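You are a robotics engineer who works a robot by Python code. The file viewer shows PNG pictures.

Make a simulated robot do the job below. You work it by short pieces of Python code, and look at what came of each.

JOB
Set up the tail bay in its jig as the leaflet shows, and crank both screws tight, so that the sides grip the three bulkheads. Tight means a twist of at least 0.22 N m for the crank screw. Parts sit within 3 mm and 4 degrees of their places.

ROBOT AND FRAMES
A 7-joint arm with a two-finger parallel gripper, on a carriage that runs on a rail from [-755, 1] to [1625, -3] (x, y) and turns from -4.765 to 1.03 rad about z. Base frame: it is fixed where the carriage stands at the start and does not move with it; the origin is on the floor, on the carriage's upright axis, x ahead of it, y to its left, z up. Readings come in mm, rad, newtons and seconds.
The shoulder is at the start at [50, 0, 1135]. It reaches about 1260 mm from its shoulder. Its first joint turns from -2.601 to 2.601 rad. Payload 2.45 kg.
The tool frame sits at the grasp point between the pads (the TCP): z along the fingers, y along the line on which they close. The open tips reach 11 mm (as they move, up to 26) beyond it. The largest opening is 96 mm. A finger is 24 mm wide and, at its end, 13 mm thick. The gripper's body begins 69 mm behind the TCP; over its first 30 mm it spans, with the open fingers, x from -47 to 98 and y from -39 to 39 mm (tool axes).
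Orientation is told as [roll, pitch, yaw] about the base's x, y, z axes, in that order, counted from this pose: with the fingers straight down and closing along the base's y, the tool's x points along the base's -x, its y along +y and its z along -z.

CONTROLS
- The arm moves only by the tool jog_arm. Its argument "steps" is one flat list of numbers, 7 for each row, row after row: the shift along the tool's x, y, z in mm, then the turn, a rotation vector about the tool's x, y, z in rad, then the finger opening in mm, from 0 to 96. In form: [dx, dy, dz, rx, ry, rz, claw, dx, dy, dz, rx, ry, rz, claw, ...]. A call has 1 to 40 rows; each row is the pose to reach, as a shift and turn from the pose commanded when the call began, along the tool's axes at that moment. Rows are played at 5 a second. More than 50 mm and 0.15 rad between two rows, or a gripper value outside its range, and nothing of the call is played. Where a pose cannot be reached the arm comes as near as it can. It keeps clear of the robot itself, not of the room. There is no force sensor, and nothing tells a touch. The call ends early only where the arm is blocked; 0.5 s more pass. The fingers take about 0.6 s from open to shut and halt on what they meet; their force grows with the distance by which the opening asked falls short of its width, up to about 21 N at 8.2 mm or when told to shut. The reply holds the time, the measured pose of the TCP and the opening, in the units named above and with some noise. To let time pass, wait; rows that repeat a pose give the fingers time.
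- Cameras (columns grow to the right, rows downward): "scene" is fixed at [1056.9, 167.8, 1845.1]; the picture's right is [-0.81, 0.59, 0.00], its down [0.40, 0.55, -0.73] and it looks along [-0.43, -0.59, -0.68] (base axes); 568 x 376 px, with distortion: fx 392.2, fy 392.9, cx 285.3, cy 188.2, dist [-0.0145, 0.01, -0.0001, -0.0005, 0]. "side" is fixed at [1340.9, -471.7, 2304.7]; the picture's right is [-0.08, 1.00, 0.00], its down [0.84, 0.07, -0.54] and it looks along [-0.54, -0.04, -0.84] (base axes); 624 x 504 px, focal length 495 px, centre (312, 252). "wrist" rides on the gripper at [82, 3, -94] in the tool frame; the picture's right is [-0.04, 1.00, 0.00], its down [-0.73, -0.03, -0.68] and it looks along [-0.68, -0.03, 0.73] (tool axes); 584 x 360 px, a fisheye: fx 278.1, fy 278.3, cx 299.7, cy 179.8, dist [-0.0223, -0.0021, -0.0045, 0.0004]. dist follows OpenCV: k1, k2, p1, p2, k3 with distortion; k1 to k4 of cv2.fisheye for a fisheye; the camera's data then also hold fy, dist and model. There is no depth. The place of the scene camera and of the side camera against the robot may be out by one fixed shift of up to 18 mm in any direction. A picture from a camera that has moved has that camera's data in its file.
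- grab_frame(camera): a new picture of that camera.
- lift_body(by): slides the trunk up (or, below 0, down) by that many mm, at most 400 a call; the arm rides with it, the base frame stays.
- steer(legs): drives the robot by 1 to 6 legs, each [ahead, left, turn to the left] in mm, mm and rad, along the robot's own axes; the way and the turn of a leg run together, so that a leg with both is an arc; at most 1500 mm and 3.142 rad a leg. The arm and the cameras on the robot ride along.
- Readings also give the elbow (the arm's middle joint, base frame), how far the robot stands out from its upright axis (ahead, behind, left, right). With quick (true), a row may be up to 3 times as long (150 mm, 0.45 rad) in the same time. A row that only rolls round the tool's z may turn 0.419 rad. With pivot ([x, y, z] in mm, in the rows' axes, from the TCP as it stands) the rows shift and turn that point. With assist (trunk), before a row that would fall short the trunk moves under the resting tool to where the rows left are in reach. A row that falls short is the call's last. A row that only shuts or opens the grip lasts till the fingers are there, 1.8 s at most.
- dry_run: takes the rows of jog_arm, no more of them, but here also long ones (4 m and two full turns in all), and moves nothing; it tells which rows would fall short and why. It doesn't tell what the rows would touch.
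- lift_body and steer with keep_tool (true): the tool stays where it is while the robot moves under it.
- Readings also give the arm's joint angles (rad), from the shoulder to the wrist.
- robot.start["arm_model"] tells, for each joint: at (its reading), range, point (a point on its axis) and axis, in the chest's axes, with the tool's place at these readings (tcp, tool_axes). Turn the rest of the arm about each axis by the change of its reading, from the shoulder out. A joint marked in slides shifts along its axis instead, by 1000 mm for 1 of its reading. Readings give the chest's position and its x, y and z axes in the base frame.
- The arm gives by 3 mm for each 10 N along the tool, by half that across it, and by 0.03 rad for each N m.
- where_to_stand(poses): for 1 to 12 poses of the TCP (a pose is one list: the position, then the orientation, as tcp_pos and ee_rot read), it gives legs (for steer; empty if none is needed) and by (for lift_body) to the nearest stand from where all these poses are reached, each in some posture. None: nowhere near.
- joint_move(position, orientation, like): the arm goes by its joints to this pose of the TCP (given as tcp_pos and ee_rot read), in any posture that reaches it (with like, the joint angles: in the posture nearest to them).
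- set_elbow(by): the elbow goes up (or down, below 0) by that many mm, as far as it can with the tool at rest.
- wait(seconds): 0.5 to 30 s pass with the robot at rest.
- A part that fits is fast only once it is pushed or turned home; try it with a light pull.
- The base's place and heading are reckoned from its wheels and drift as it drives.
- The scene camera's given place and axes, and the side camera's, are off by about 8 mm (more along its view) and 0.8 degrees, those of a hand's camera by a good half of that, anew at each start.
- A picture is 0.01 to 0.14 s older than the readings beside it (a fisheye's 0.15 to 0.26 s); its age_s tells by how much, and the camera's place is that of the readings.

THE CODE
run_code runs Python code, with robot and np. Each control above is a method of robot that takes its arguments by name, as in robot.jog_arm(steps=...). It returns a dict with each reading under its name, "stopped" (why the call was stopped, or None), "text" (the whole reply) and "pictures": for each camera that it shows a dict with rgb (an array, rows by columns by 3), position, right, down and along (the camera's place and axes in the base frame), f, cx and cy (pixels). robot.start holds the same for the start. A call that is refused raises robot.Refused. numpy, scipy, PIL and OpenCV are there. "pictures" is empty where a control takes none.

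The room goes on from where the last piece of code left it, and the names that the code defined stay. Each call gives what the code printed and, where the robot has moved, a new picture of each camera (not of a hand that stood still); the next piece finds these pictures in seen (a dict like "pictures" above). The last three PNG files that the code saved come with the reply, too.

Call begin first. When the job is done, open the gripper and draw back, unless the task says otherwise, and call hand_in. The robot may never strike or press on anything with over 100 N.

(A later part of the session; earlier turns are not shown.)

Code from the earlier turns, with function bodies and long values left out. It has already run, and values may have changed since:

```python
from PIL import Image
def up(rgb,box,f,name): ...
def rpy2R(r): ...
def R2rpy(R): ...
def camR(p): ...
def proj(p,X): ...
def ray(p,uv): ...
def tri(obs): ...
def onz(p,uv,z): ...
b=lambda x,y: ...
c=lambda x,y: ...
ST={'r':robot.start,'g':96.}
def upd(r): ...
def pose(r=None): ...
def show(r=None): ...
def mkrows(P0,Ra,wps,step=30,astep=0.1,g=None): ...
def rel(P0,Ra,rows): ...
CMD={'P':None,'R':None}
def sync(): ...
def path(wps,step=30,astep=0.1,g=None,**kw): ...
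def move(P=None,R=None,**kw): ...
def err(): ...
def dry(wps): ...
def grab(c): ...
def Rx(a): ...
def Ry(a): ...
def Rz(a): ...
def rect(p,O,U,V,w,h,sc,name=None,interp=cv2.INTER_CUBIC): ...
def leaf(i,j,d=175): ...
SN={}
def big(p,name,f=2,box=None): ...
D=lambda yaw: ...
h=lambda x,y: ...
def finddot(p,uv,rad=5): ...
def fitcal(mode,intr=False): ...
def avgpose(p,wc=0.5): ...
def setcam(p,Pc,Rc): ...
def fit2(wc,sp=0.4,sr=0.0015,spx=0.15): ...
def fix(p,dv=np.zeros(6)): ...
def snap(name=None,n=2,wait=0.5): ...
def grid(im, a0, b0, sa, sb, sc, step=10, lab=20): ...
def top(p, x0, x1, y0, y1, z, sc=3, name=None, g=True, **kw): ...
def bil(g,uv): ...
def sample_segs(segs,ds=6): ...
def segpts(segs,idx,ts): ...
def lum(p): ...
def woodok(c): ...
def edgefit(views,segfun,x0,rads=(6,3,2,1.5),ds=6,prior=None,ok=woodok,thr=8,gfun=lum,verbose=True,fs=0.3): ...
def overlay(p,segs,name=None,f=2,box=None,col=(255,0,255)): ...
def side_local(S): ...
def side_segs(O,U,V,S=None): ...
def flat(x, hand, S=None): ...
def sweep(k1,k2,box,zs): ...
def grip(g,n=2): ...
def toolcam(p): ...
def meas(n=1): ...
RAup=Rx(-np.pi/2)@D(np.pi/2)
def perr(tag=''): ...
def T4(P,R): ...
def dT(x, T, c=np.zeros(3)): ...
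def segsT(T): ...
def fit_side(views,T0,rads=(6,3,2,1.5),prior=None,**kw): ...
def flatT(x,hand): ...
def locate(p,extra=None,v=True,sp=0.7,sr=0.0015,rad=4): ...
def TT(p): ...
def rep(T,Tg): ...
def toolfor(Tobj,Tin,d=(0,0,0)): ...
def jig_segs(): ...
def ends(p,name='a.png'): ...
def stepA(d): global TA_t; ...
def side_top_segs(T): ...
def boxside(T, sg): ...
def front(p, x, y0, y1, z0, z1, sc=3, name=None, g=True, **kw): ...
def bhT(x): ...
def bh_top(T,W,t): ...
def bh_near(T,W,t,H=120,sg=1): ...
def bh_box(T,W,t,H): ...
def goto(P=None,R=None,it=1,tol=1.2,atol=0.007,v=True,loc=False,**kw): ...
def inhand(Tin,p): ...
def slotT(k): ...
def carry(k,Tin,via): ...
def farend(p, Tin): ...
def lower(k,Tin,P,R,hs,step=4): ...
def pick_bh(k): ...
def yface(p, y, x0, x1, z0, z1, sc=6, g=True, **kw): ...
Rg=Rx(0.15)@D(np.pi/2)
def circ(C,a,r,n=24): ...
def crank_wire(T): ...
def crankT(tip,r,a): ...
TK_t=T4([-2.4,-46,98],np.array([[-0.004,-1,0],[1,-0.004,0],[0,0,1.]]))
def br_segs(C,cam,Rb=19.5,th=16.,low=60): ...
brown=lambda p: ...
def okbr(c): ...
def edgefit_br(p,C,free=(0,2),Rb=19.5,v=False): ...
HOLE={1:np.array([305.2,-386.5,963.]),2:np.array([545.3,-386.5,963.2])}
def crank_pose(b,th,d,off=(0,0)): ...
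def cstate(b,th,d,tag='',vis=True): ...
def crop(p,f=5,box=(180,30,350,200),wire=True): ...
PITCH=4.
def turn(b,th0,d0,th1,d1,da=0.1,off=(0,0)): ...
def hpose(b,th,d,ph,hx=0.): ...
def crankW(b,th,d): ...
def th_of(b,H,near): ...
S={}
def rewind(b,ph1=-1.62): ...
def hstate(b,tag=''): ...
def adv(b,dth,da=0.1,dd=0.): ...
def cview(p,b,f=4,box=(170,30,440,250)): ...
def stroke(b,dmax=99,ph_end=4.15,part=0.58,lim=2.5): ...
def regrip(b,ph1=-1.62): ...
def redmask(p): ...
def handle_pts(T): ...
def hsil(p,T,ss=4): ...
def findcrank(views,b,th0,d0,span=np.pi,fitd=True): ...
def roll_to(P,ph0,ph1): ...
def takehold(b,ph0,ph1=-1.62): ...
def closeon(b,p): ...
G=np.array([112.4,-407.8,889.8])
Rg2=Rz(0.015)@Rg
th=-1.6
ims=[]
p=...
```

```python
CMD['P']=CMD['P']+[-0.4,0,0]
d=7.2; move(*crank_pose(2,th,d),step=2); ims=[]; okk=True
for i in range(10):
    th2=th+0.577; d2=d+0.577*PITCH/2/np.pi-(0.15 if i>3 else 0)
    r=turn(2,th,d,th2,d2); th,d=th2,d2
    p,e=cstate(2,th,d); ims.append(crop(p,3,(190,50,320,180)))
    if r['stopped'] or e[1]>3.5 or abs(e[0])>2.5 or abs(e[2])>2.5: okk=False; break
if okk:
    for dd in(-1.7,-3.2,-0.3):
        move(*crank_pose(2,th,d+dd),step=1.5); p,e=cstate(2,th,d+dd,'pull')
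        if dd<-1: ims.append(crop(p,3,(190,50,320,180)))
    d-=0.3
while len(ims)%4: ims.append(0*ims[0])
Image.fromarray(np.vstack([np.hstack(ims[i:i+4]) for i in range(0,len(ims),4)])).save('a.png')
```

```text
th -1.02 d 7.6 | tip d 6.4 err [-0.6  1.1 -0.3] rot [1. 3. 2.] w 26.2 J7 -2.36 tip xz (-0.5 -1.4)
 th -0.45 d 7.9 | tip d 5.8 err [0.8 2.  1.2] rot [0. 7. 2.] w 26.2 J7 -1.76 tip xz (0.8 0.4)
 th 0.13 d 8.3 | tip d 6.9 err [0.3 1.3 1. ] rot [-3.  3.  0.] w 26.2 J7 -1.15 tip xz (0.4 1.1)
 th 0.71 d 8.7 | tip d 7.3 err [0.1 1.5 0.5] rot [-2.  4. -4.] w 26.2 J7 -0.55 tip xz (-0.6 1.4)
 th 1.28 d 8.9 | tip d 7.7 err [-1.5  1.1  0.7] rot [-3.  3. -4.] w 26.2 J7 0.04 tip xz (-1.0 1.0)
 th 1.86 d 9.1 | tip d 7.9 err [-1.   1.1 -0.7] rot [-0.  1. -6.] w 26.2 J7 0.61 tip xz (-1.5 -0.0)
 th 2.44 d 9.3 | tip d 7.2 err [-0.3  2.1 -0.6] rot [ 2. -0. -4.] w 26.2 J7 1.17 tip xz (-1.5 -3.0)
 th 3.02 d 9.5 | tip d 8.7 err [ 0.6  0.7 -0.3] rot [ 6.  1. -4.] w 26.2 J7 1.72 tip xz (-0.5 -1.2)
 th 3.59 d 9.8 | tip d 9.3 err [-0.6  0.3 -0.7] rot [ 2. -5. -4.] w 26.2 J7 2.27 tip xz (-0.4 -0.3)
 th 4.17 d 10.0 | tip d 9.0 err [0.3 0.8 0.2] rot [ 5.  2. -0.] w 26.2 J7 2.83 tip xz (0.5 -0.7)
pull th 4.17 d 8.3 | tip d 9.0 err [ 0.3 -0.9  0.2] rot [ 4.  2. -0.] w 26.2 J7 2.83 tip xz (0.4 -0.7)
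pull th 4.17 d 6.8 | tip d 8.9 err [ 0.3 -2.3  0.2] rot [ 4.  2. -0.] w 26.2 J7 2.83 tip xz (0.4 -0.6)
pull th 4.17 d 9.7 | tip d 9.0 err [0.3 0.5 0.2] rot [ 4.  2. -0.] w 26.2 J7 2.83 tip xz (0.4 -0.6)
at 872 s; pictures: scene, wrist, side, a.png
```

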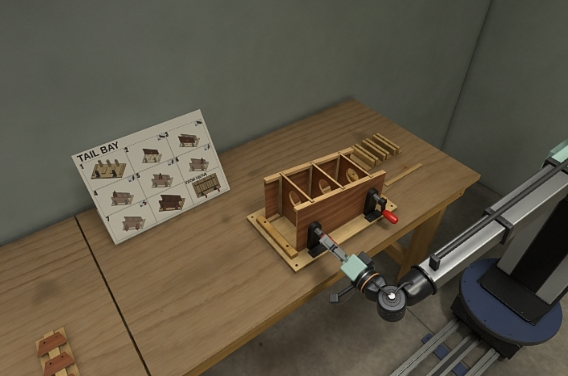

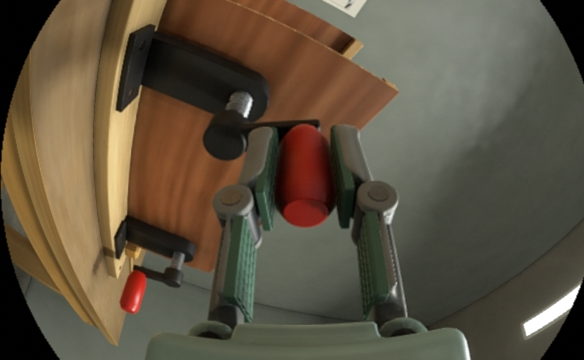

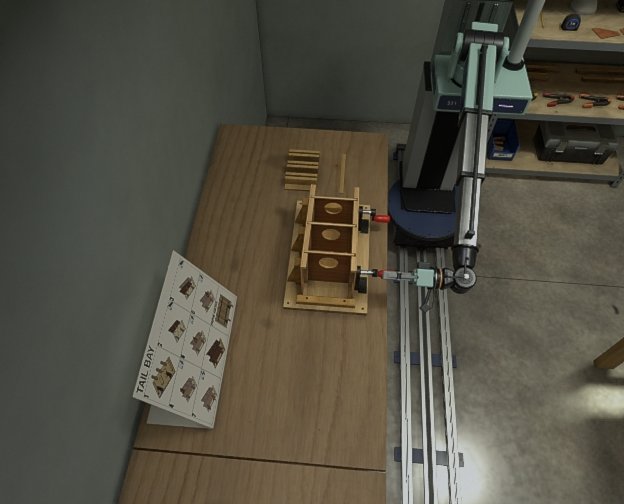

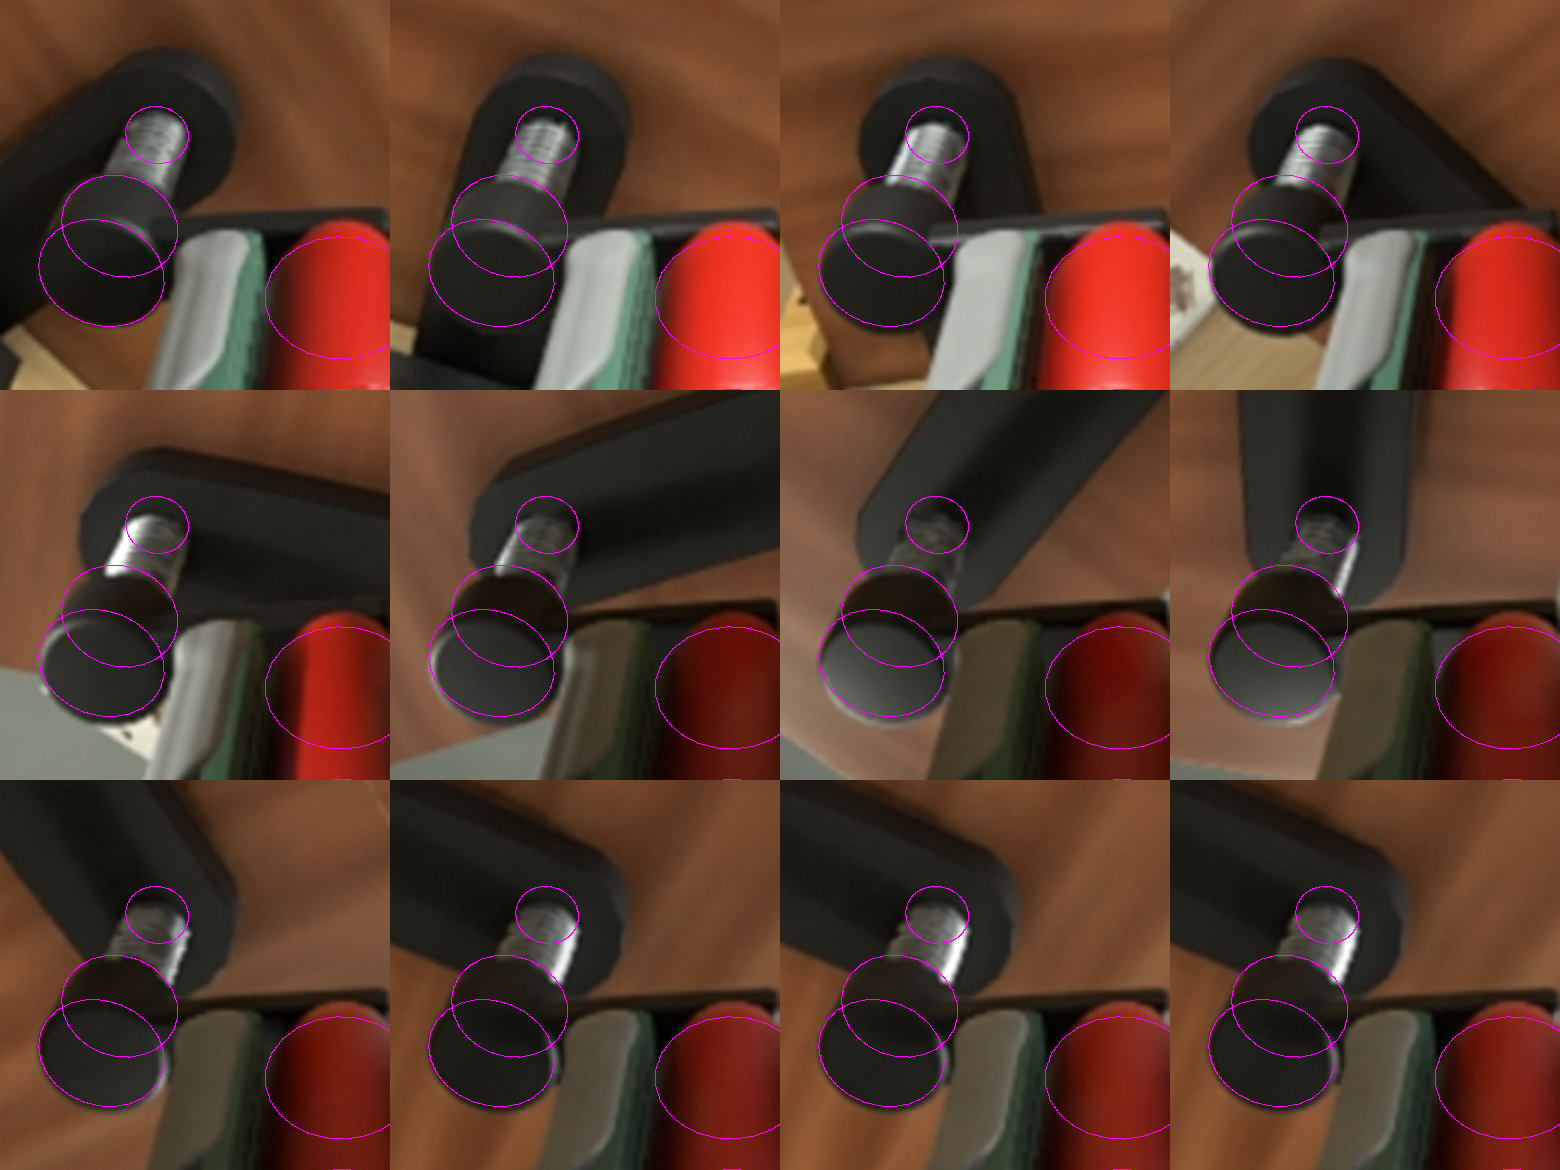

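```python
r=turn(2,th,9.2,4.25,9.25); th=4.25
H=CMD['P']+CMD['R']@[-2.6,-0.3,0]; t_,r_=th_of(2,H,th); print(t_,r_)
S[2]=dict(th=t_,d=9.2,ph=4.246)
ims=[]
p=rewind(2,-1.58); p,ok=closeon(2,p); ims.append(cview(p,2,3))
if ok:
    p=stroke(2,ph_end=-1.58+8.5-S[2]['th']); ims.append(cview(p,2,3))
    if S[2]['th']>8.45:
        p=rewind(2); p,ok=closeon(2,p); ims.append(cview(p,2,3))
        if ok: p=stroke(2,ph_end=4.12); ims.append(cview(p,2,3))
while len(ims)<4: ims.append(0*ims[0])
Image.fromarray(np.vstack([np.hstack(ims[:2]),np.hstack(ims[2:])])).save('a.png')
```

```text
4.23491400101108 45.102771533465734
goto [ 565.579 -297.7   1003.067] err [ 0.433 -0.272 -0.428] [ 0.442 -5.59   5.012] it 1
crank 2 th 4.222 d 9.2 misfit 0.047
closed th 4.23 d 9.2 ph -1.58 | ahead(tan) -0.5 out(rad) -0.1 back(y) -0.2 rot [6. 2. 5.] w 25.7 J7 -2.92
 th 4.81 d 9.6 ph -1.00 | ahead(tan) -0.6 out(rad) 0.0 back(y) 0.4 rot [ 3.  0. -2.] w 25.7 J7 -2.34
 th 5.39 d 9.9 ph -0.42 | ahead(tan) 0.4 out(rad) 0.2 back(y) 0.3 rot [-0. -3.  2.] w 25.7 J7 -1.74
 th 5.97 d 10.3 ph 0.16 | ahead(tan) -0.1 out(rad) 0.6 back(y) 0.6 rot [-2.  5.  3.] w 25.7 J7 -1.13
 th 6.55 d 10.5 ph 0.74 | ahead(tan) -0.6 out(rad) -0.0 back(y) -0.0 rot [2. 3. 4.] w 25.7 J7 -0.53
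 th 7.13 d 10.8 ph 1.32 | ahead(tan) 0.5 out(rad) -0.3 back(y) 0.2 rot [-0.  2. -4.] w 25.7 J7 0.08
 th 7.71 d 11.2 ph 1.90 | ahead(tan) -0.2 out(rad) -1.1 back(y) 0.0 rot [ 2.  7. -4.] w 25.7 J7 0.65
 th 8.29 d 11.6 ph 2.48 | ahead(tan) -0.2 out(rad) -0.6 back(y) 0.1 rot [ 5. -3. -5.] w 25.7 J7 1.23
 th 8.50 d 11.7 ph 2.69 | ahead(tan) -0.6 out(rad) 0.3 back(y) -0.1 rot [ 5.  2. -3.] w 25.7 J7 1.42
goto [ 571.991 -300.189  927.168] err [-0.993 -0.023  0.026] [ 0.5   -4.492 -4.123] it 0
crank 2 th 8.498 d 11.7 misfit 0.054
closed th 8.50 d 11.7 ph -1.62 | ahead(tan) -0.7 out(rad) -0.6 back(y) 0.1 rot [ 2. -4. -4.] w 26.1 J7 -2.88
 th 9.08 d 12.1 ph -1.04 | ahead(tan) -0.4 out(rad) 0.1 back(y) -0.5 rot [ 2.  1. -1.] w 26.1 J7 -2.33
 th 9.66 d 12.4 ph -0.46 | ahead(tan) -0.8 out(rad) -0.1 back(y) 0.7 rot [0. 4. 3.] w 26.1 J7 -1.77
 th 10.24 d 12.6 ph 0.12 | ahead(tan) -0.7 out(rad) -0.3 back(y) -0.5 rot [-2.  0.  2.] w 26.1 J7 -1.21
 th 10.82 d 12.9 ph 0.70 | ahead(tan) -1.2 out(rad) -0.5 back(y) -0.2 rot [-3. -2.  2.] w 26.1 J7 -0.64
 th 11.40 d 13.3 ph 1.28 | ahead(tan) -0.1 out(rad) -0.1 back(y) -0.0 rot [-4. -6.  1.] w 26.1 J7 -0.04
 th 11.98 d 13.7 ph 1.86 | ahead(tan) -0.0 out(rad) -0.2 back(y) 0.7 rot [-0. -3.  2.] w 26.1 J7 0.56
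 th 12.56 d 13.8 ph 2.44 | ahead(tan) -0.3 out(rad) 0.5 back(y) -0.5 rot [2. 5. 1.] w 26.1 J7 1.16
 th 13.14 d 14.2 ph 3.02 | ahead(tan) 0.3 out(rad) -0.8 back(y) -0.6 rot [-1. -1.  0.] w 26.1 J7 1.77
 th 13.72 d 14.5 ph 3.60 | ahead(tan) 0.5 out(rad) -0.0 back(y) 0.0 rot [-0.  0. -2.] w 26.1 J7 2.36
 th 14.24 d 14.9 ph 4.12 | ahead(tan) -0.3 out(rad) 0.1 back(y) -0.8 rot [-1.  2. -3.] w 26.1 J7 2.88
at 942 s; pictures: scene, wrist, side, a.png
```

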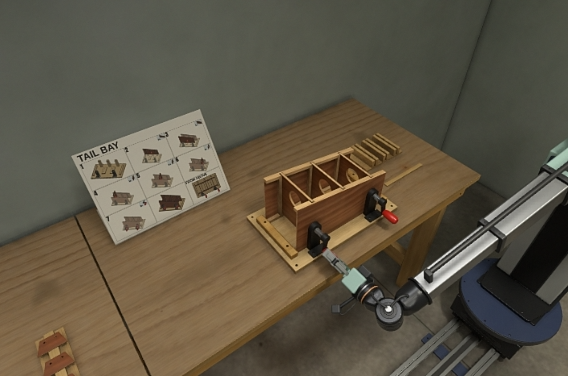

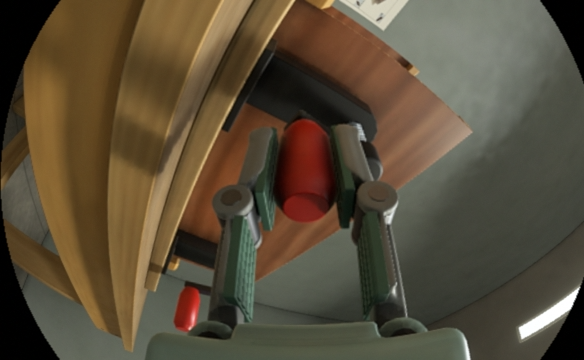

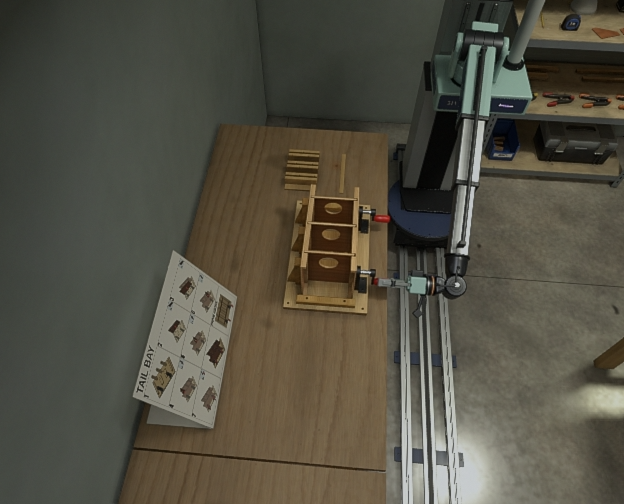

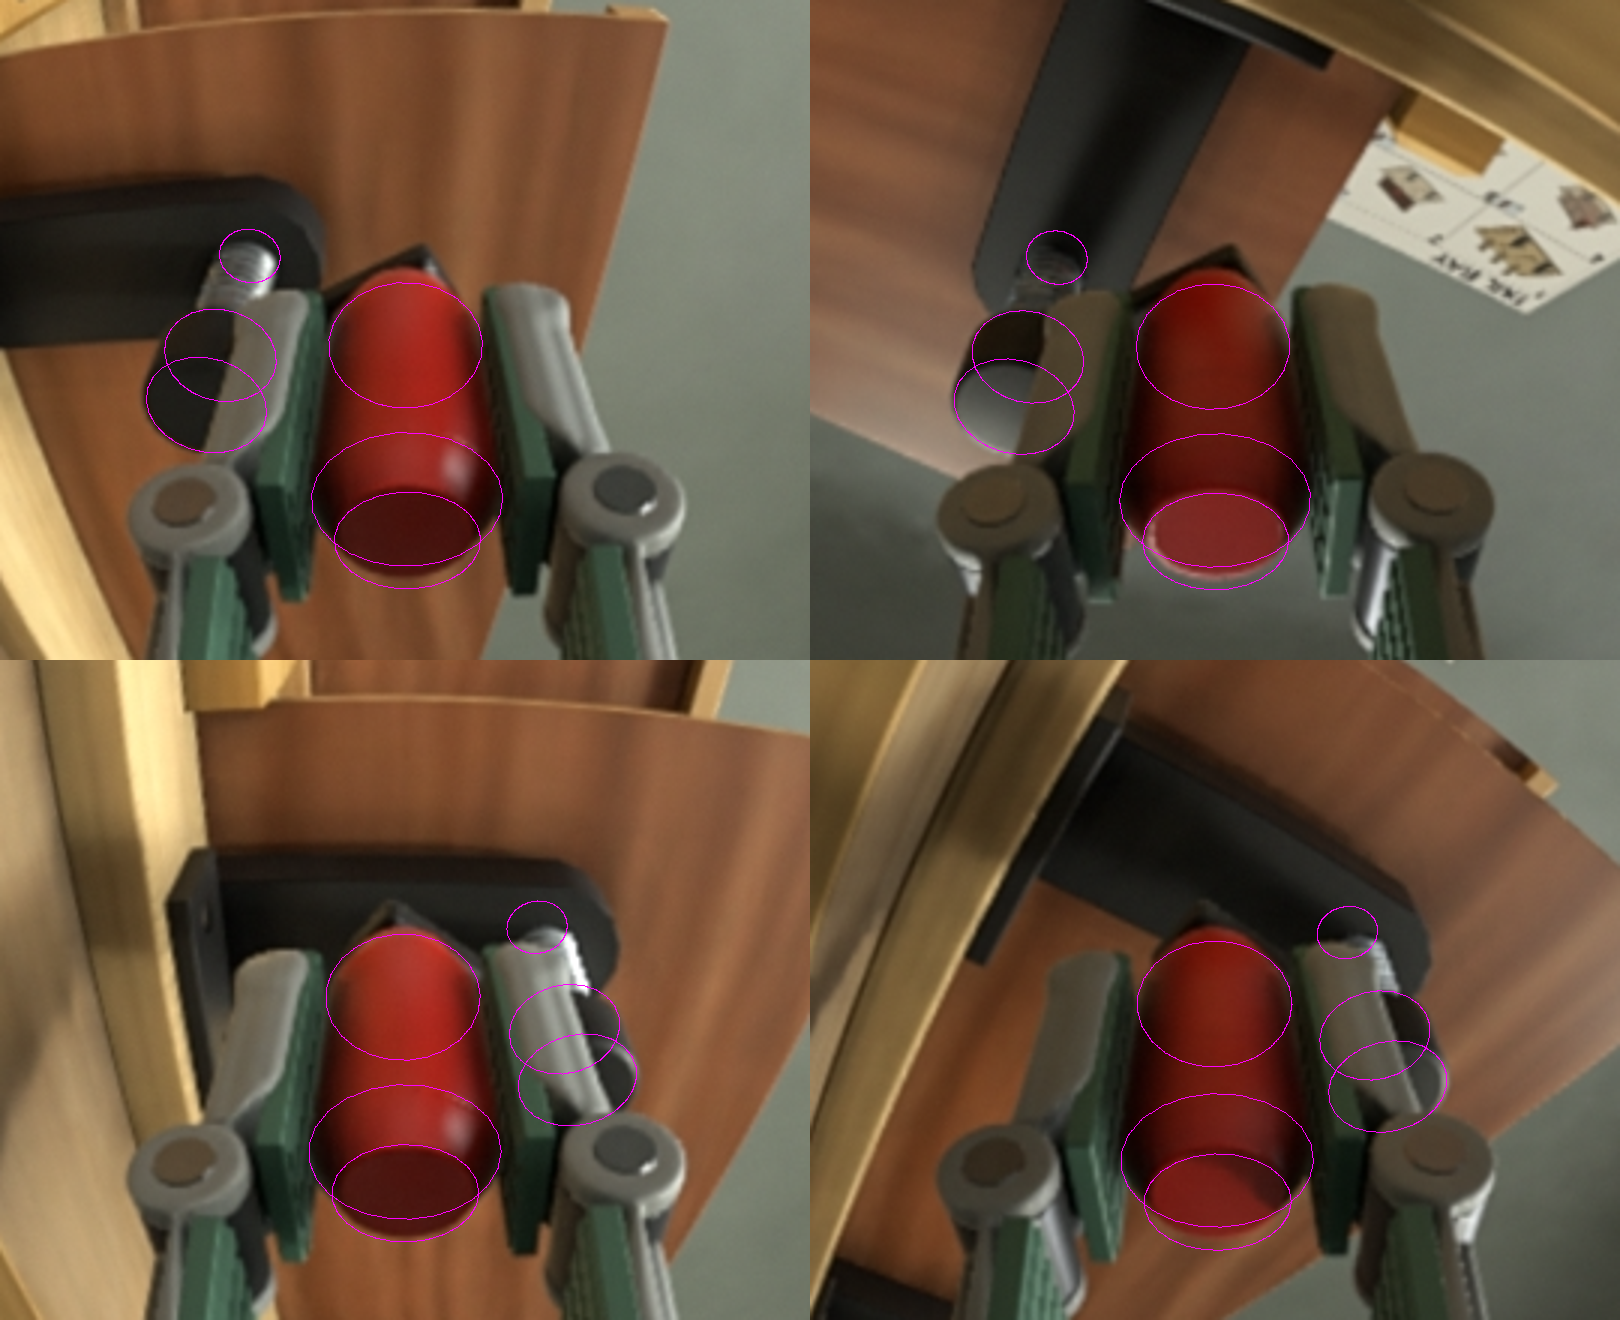

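```python
ims=[]
grip(24,2); grip(31,2); S[2]['d']+=0.9
p=rewind(2); p,ok=closeon(2,p); ims.append(cview(p,2,3))
if ok:
    p=stroke(2,ph_end=4.15); ims.append(cview(p,2,3))
    if S[2]['ph']>4.1:
        p=rewind(2); p,ok=closeon(2,p); ims.append(cview(p,2,3))
        if ok: p=stroke(2,ph_end=-1.62+23.5-S[2]['th']); ims.append(cview(p,2,3))
while len(ims)<4: ims.append(0*ims[0])
Image.fromarray(np.vstack([np.hstack(ims[:2]),np.hstack(ims[2:])])).save('a.png')
up(grab('scene')['rgb'],(250,130,430,280),6,'b.png')
```

```text
goto [ 549.519 -304.264  918.338] err [ 0.067 -0.188 -0.569] [ 2.293  2.515 -0.013] it 0
crank 2 th 14.267 d 15.8 misfit 0.029
closed th 14.24 d 15.8 ph -1.62 | ahead(tan) 0.1 out(rad) -0.0 back(y) -0.0 rot [1. 3. 0.] w 25.7 J7 -2.86
 th 14.82 d 16.1 ph -1.04 | ahead(tan) -1.5 out(rad) 0.3 back(y) -0.7 rot [ 2.  5. -4.] w 25.7 J7 -2.31
 th 15.40 d 16.8 ph -0.46 | ahead(tan) -0.6 out(rad) -0.4 back(y) -0.2 rot [-0. -0. -1.] w 25.7 J7 -1.75
 th 15.98 d 17.1 ph 0.12 | ahead(tan) -1.3 out(rad) -0.1 back(y) -0.5 rot [ 3.  5. -0.] w 25.7 J7 -1.20
 th 16.56 d 17.5 ph 0.70 | ahead(tan) 0.5 out(rad) -0.4 back(y) -0.7 rot [1. 1. 2.] w 25.7 J7 -0.64
 th 17.14 d 18.1 ph 1.28 | ahead(tan) -0.8 out(rad) -0.5 back(y) -0.4 rot [-1.  3. -0.] w 25.7 J7 -0.06
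 th 17.72 d 18.5 ph 1.86 | ahead(tan) -0.3 out(rad) 0.0 back(y) 1.0 rot [-1. -3.  1.] w 25.7 J7 0.53
 th 18.30 d 18.5 ph 2.44 | ahead(tan) 0.1 out(rad) -1.0 back(y) 0.6 rot [-4. -2.  5.] w 25.7 J7 1.14
 th 18.88 d 18.9 ph 3.02 | ahead(tan) 0.8 out(rad) -0.0 back(y) -0.5 rot [-2. -8.  0.] w 25.7 J7 1.76
 th 19.46 d 19.2 ph 3.60 | ahead(tan) 1.2 out(rad) -0.4 back(y) 0.6 rot [-3.  2. -0.] w 25.7 J7 2.35
 th 20.01 d 19.4 ph 4.15 | ahead(tan) 0.4 out(rad) -0.0 back(y) -0.8 rot [-3.  5.  2.] w 25.7 J7 2.91
goto [ 526.948 -307.862  921.836] err [ 0.212 -0.377 -0.847] [ 0.35  2.1  -1.66] it 1
crank 2 th 20.051 d 19.4 misfit 0.042
closed th 20.01 d 19.4 ph -1.62 | ahead(tan) 0.7 out(rad) 0.7 back(y) -0.2 rot [ 0.  2. -2.] w 26.1 J7 -2.86
 th 20.59 d 19.7 ph -1.04 | ahead(tan) 0.2 out(rad) -0.6 back(y) 0.7 rot [-1.  1. -1.] w 26.1 J7 -2.29
 th 21.17 d 19.9 ph -0.46 | ahead(tan) -1.1 out(rad) 0.4 back(y) -0.5 rot [-1.  4.  0.] w 26.1 J7 -1.73
 th 21.75 d 20.2 ph 0.12 | ahead(tan) -0.2 out(rad) 0.2 back(y) -0.5 rot [ 2. -4. -3.] w 26.1 J7 -1.17
 th 22.33 d 20.6 ph 0.70 | ahead(tan) -0.4 out(rad) 1.0 back(y) 0.1 rot [3. 5. 1.] w 26.1 J7 -0.62
 th 22.91 d 21.0 ph 1.28 | ahead(tan) -0.6 out(rad) -0.2 back(y) 0.2 rot [-1.  7. -2.] w 26.1 J7 -0.06
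 th 23.49 d 21.3 ph 1.86 | ahead(tan) -0.8 out(rad) -0.2 back(y) 0.2 rot [-1.  2.  5.] w 26.1 J7 0.52
at 1011 s; pictures: scene, wrist, side, a.png, b.png
```

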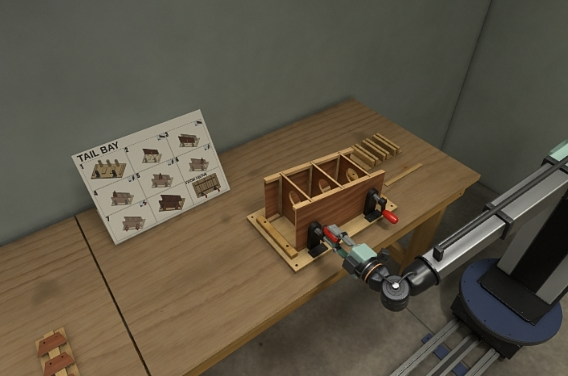

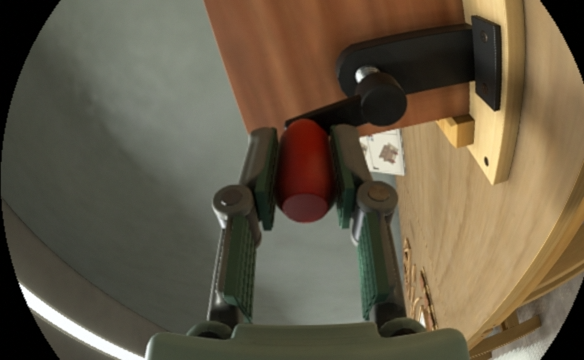

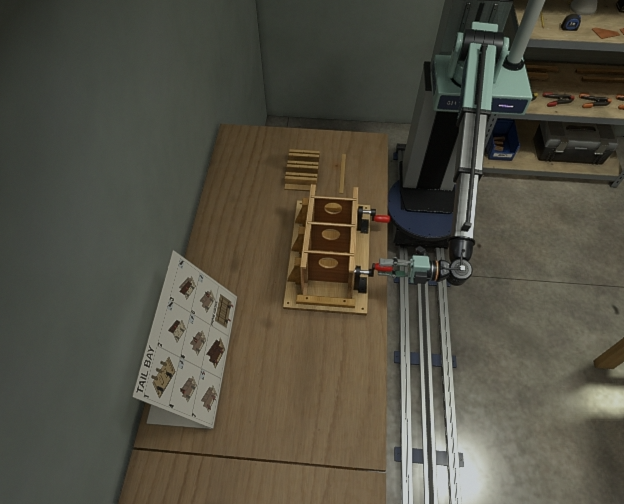

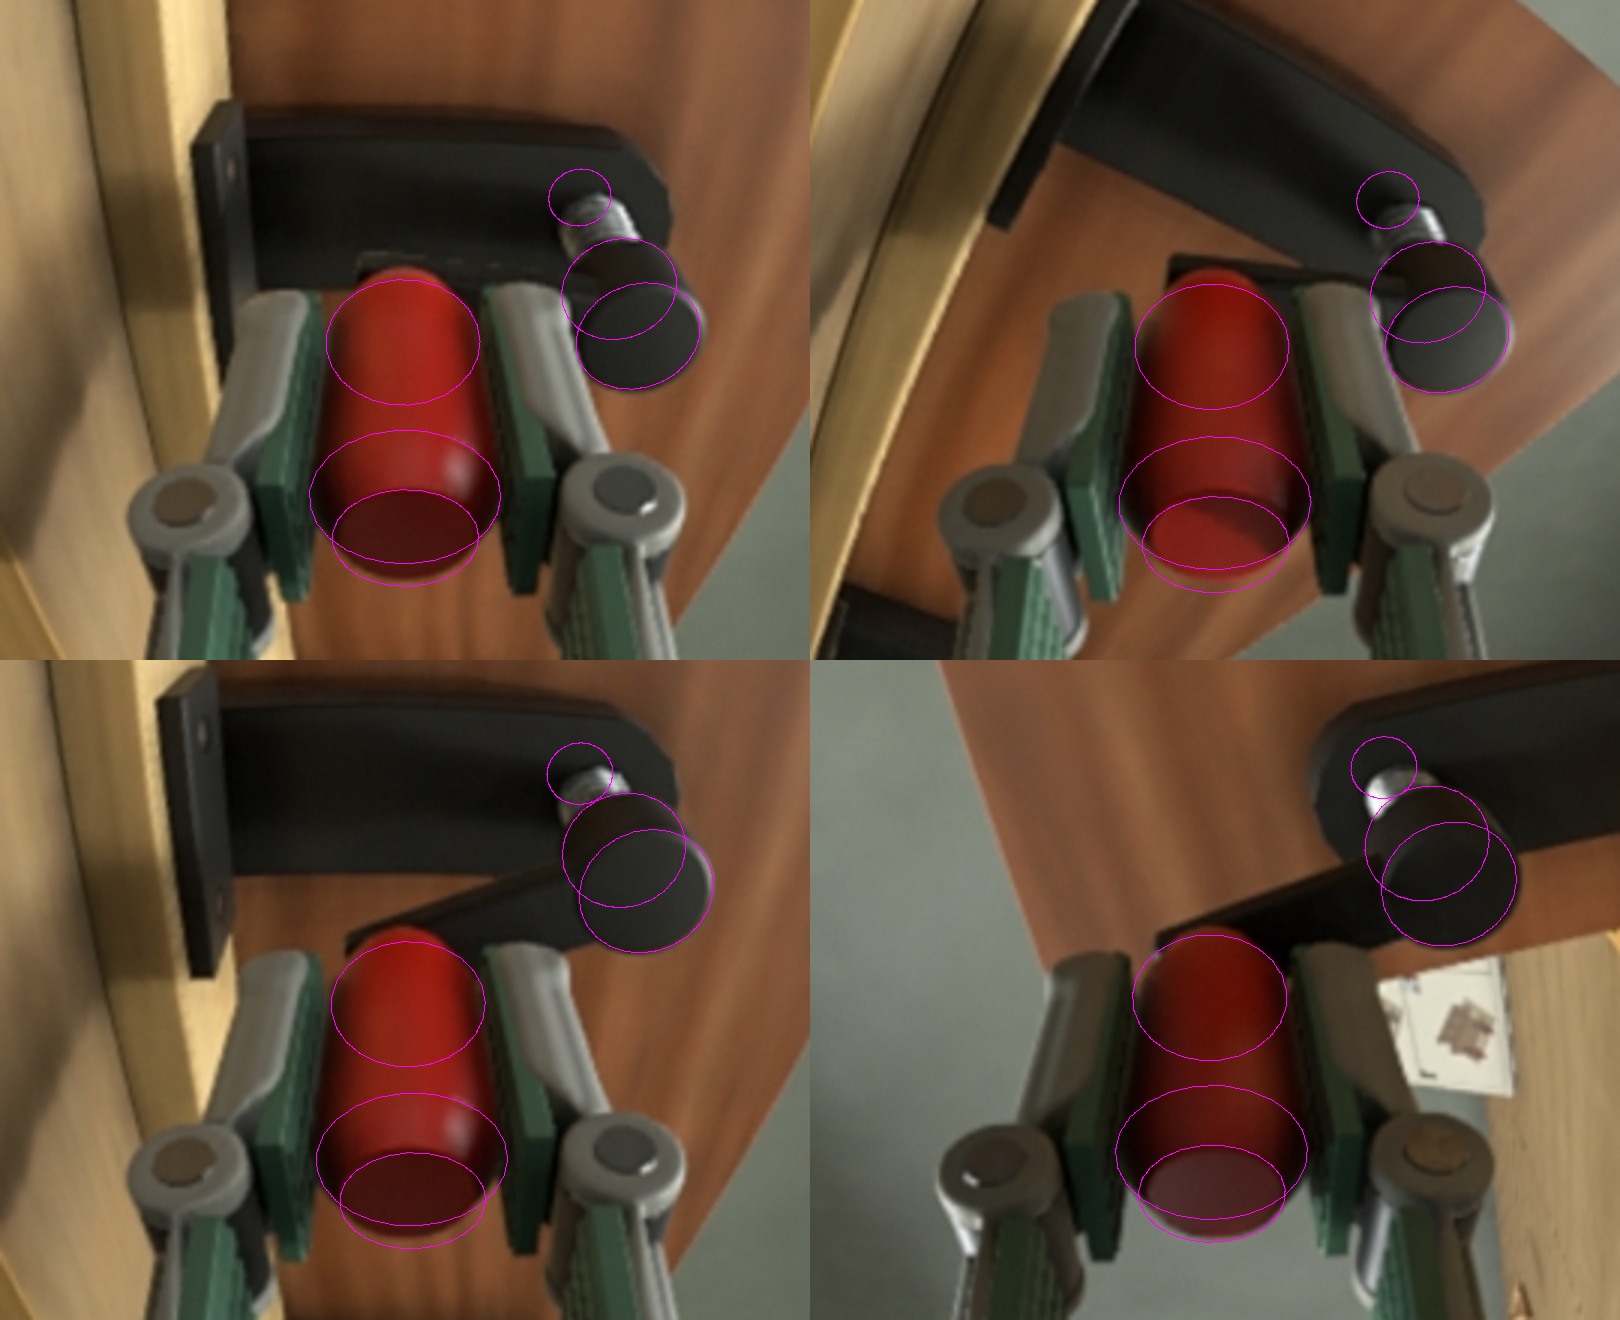

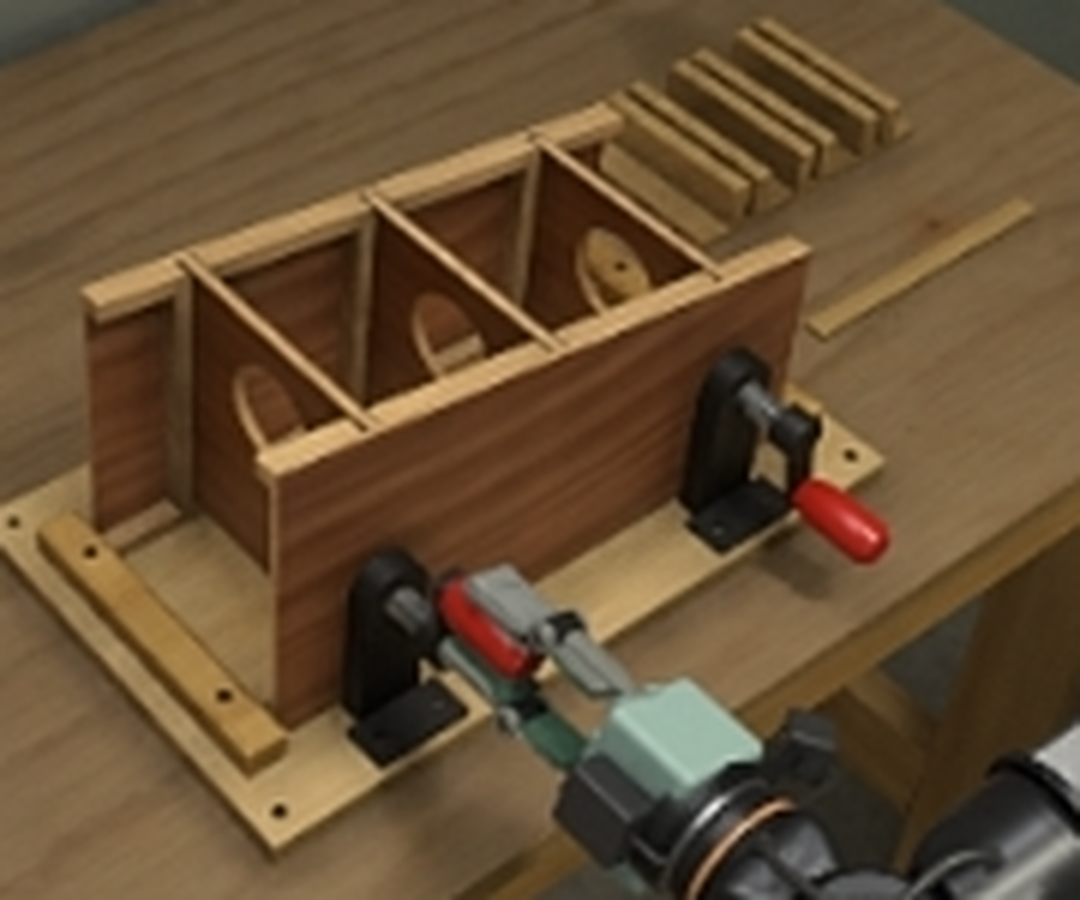

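```python
def tanph(th,lo=-1.6):
    f=th+np.pi/2; return f-np.pi*np.floor((f-lo)/np.pi)
GAP=30.
def loosehold(b):
    s_=S[b]; p=rewind(b,tanph(s_['th']))
    t,_,f=findcrank([p],b,s_['th'],s_['d'],span=0.3,fitd=False)
    if f>0.2 or abs(t-s_['th'])>0.12: print('GRIP MOVED'); return p,False
    grip(GAP,3); p,e=hstate(b,'loose'); return p,True
def push(b,th_end,step=0.1,lag=1.7,dw=1.5):
    s_=S[b]; w0=ST['r']['gripper_width']
    while s_['th']<th_end-1e-3 and s_['ph']<4.1:
        r=adv(b,min(step,th_end-s_['th']),da=0.05); p,e=hstate(b)
        if r['stopped'] or e[0]<-lag or p['w']-w0>dw: print('RESISTS'); return p,True
    return p,False
grip(24,2); grip(31,2); S[2]['d']=22.0
p,ok=loosehold(2); ims=[cview(p,2,3)]
if ok: p,res=push(2,26.7); ims.append(cview(p,2,3))
Image.fromarray(np.hstack(ims)).save('a.png')
up(grab('scene')['rgb'],(250,130,430,280),6,'b.png')
```

```text
goto [ 548.135 -310.5   1007.984] err [-0.288  0.616 -0.656] [-0.447 -1.86  -4.917] it 0
crank 2 th 23.503 d 22.0 misfit 0.024
loose th 23.49 d 22.0 ph -0.07 | ahead(tan) 0.2 out(rad) -0.7 back(y) 0.6 rot [-0. -2. -5.] w 29.6 J7 -1.41
 th 23.59 d 22.1 ph 0.03 | ahead(tan) -0.8 out(rad) -0.3 back(y) -0.1 rot [ 2.  5. -3.] w 30.0 J7 -1.32
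 th 23.69 d 22.1 ph 0.13 | ahead(tan) -0.3 out(rad) -1.2 back(y) -0.4 rot [-0. -0. -2.] w 30.0 J7 -1.21
 th 23.79 d 22.2 ph 0.23 | ahead(tan) -0.5 out(rad) -1.0 back(y) -0.7 rot [ 1.  1. -0.] w 29.3 J7 -1.11
 th 23.89 d 22.3 ph 0.33 | ahead(tan) 0.1 out(rad) 0.3 back(y) 0.9 rot [0. 1. 1.] w 29.8 J7 -1.01
 th 23.99 d 22.3 ph 0.43 | ahead(tan) 0.7 out(rad) 0.1 back(y) 0.0 rot [2. 3. 3.] w 29.8 J7 -0.90
 th 24.09 d 22.4 ph 0.53 | ahead(tan) -0.6 out(rad) 0.3 back(y) 0.2 rot [0. 0. 3.] w 29.5 J7 -0.80
 th 24.19 d 22.4 ph 0.63 | ahead(tan) -0.8 out(rad) 0.5 back(y) 0.6 rot [-4.  3.  3.] w 30.0 J7 -0.69
 th 24.29 d 22.5 ph 0.73 | ahead(tan) -0.6 out(rad) 0.3 back(y) 0.2 rot [-2.  1.  3.] w 29.6 J7 -0.59
 th 24.39 d 22.6 ph 0.83 | ahead(tan) 0.7 out(rad) -0.0 back(y) 0.8 rot [-2. -0.  5.] w 29.8 J7 -0.48
 th 24.49 d 22.6 ph 0.93 | ahead(tan) 0.9 out(rad) -0.2 back(y) 0.3 rot [3. 6. 3.] w 29.8 J7 -0.39
 th 24.59 d 22.7 ph 1.03 | ahead(tan) 0.5 out(rad) 0.2 back(y) -0.3 rot [ 0.  2. -3.] w 29.8 J7 -0.28
 th 24.69 d 22.8 ph 1.13 | ahead(tan) -0.5 out(rad) -0.2 back(y) 0.4 rot [ 2. -2. -1.] w 29.8 J7 -0.17
 th 24.79 d 22.8 ph 1.23 | ahead(tan) -0.1 out(rad) 0.3 back(y) -0.3 rot [-3.  4. -1.] w 29.8 J7 -0.07
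 th 24.89 d 22.9 ph 1.33 | ahead(tan) 0.0 out(rad) -0.5 back(y) -0.0 rot [-3.  2.  1.] w 29.8 J7 0.04
 th 24.99 d 23.0 ph 1.43 | ahead(tan) 0.3 out(rad) 0.9 back(y) -0.1 rot [-2.  5. -1.] w 29.8 J7 0.14
 th 25.09 d 23.0 ph 1.53 | ahead(tan) 0.1 out(rad) 0.0 back(y) -0.8 rot [-1.  2. -2.] w 29.8 J7 0.25
 th 25.19 d 23.1 ph 1.63 | ahead(tan) -0.4 out(rad) 0.7 back(y) -1.1 rot [-4.  3.  0.] w 29.8 J7 0.36
 th 25.29 d 23.1 ph 1.73 | ahead(tan) 1.0 out(rad) 0.4 back(y) -0.1 rot [-2.  1. -2.] w 29.8 J7 0.46
 th 25.39 d 23.2 ph 1.83 | ahead(tan) 0.7 out(rad) 0.8 back(y) 0.0 rot [-1.  3. -1.] w 29.8 J7 0.56
 th 25.49 d 23.3 ph 1.93 | ahead(tan) 0.5 out(rad) 0.3 back(y) -0.5 rot [ 2.  6. -2.] w 29.8 J7 0.67
 th 25.59 d 23.3 ph 2.03 | ahead(tan) 0.1 out(rad) 0.1 back(y) -1.0 rot [-1.  4. -1.] w 29.8 J7 0.77
 th 25.69 d 23.4 ph 2.13 | ahead(tan) 0.9 out(rad) 0.3 back(y) -0.6 rot [ 3.  3. -2.] w 29.8 J7 0.87
 th 25.79 d 23.5 ph 2.23 | ahead(tan) 0.5 out(rad) 0.3 back(y) -0.1 rot [-1. -1. -2.] w 29.6 J7 0.98
 th 25.89 d 23.5 ph 2.33 | ahead(tan) 0.2 out(rad) 0.3 back(y) -0.7 rot [-0.  0. -3.] w 29.6 J7 1.08
 th 25.99 d 23.6 ph 2.43 | ahead(tan) -0.7 out(rad) -0.0 back(y) -1.0 rot [ 1.  1. -0.] w 29.6 J7 1.19
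 th 26.09 d 23.7 ph 2.53 | ahead(tan) 1.0 out(rad) 1.5 back(y) -0.4 rot [ 1.  2. -4.] w 29.6 J7 1.29
 th 26.19 d 23.7 ph 2.63 | ahead(tan) 1.2 out(rad) 0.1 back(y) 0.1 rot [-4.  3. -3.] w 29.9 J7 1.39
 th 26.29 d 23.8 ph 2.73 | ahead(tan) 0.1 out(rad) 0.7 back(y) -1.8 rot [-1.  2. -3.] w 29.6 J7 1.49
 th 26.39 d 23.8 ph 2.83 | ahead(tan) -0.3 out(rad) -0.3 back(y) -0.6 rot [-1.  1. -4.] w 29.6 J7 1.59
 th 26.49 d 23.9 ph 2.93 | ahead(tan) -0.5 out(rad) 0.0 back(y) -0.5 rot [-2.  2. -5.] w 29.7 J7 1.69
 th 26.59 d 24.0 ph 3.03 | ahead(tan) -0.5 out(rad) 0.7 back(y) -0.7 rot [0. 3. 2.] w 30.0 J7 1.79
 th 26.69 d 24.0 ph 3.13 | ahead(tan) 0.0 out(rad) 0.7 back(y) -0.9 rot [ 4.  4. -1.] w 30.0 J7 1.88
 th 26.70 d 24.0 ph 3.14 | ahead(tan) -0.3 out(rad) 0.3 back(y) -0.6 rot [4. 1. 0.] w 29.8 J7 1.90
at 1068 s; pictures: scene, wrist, side, a.png, b.png
```

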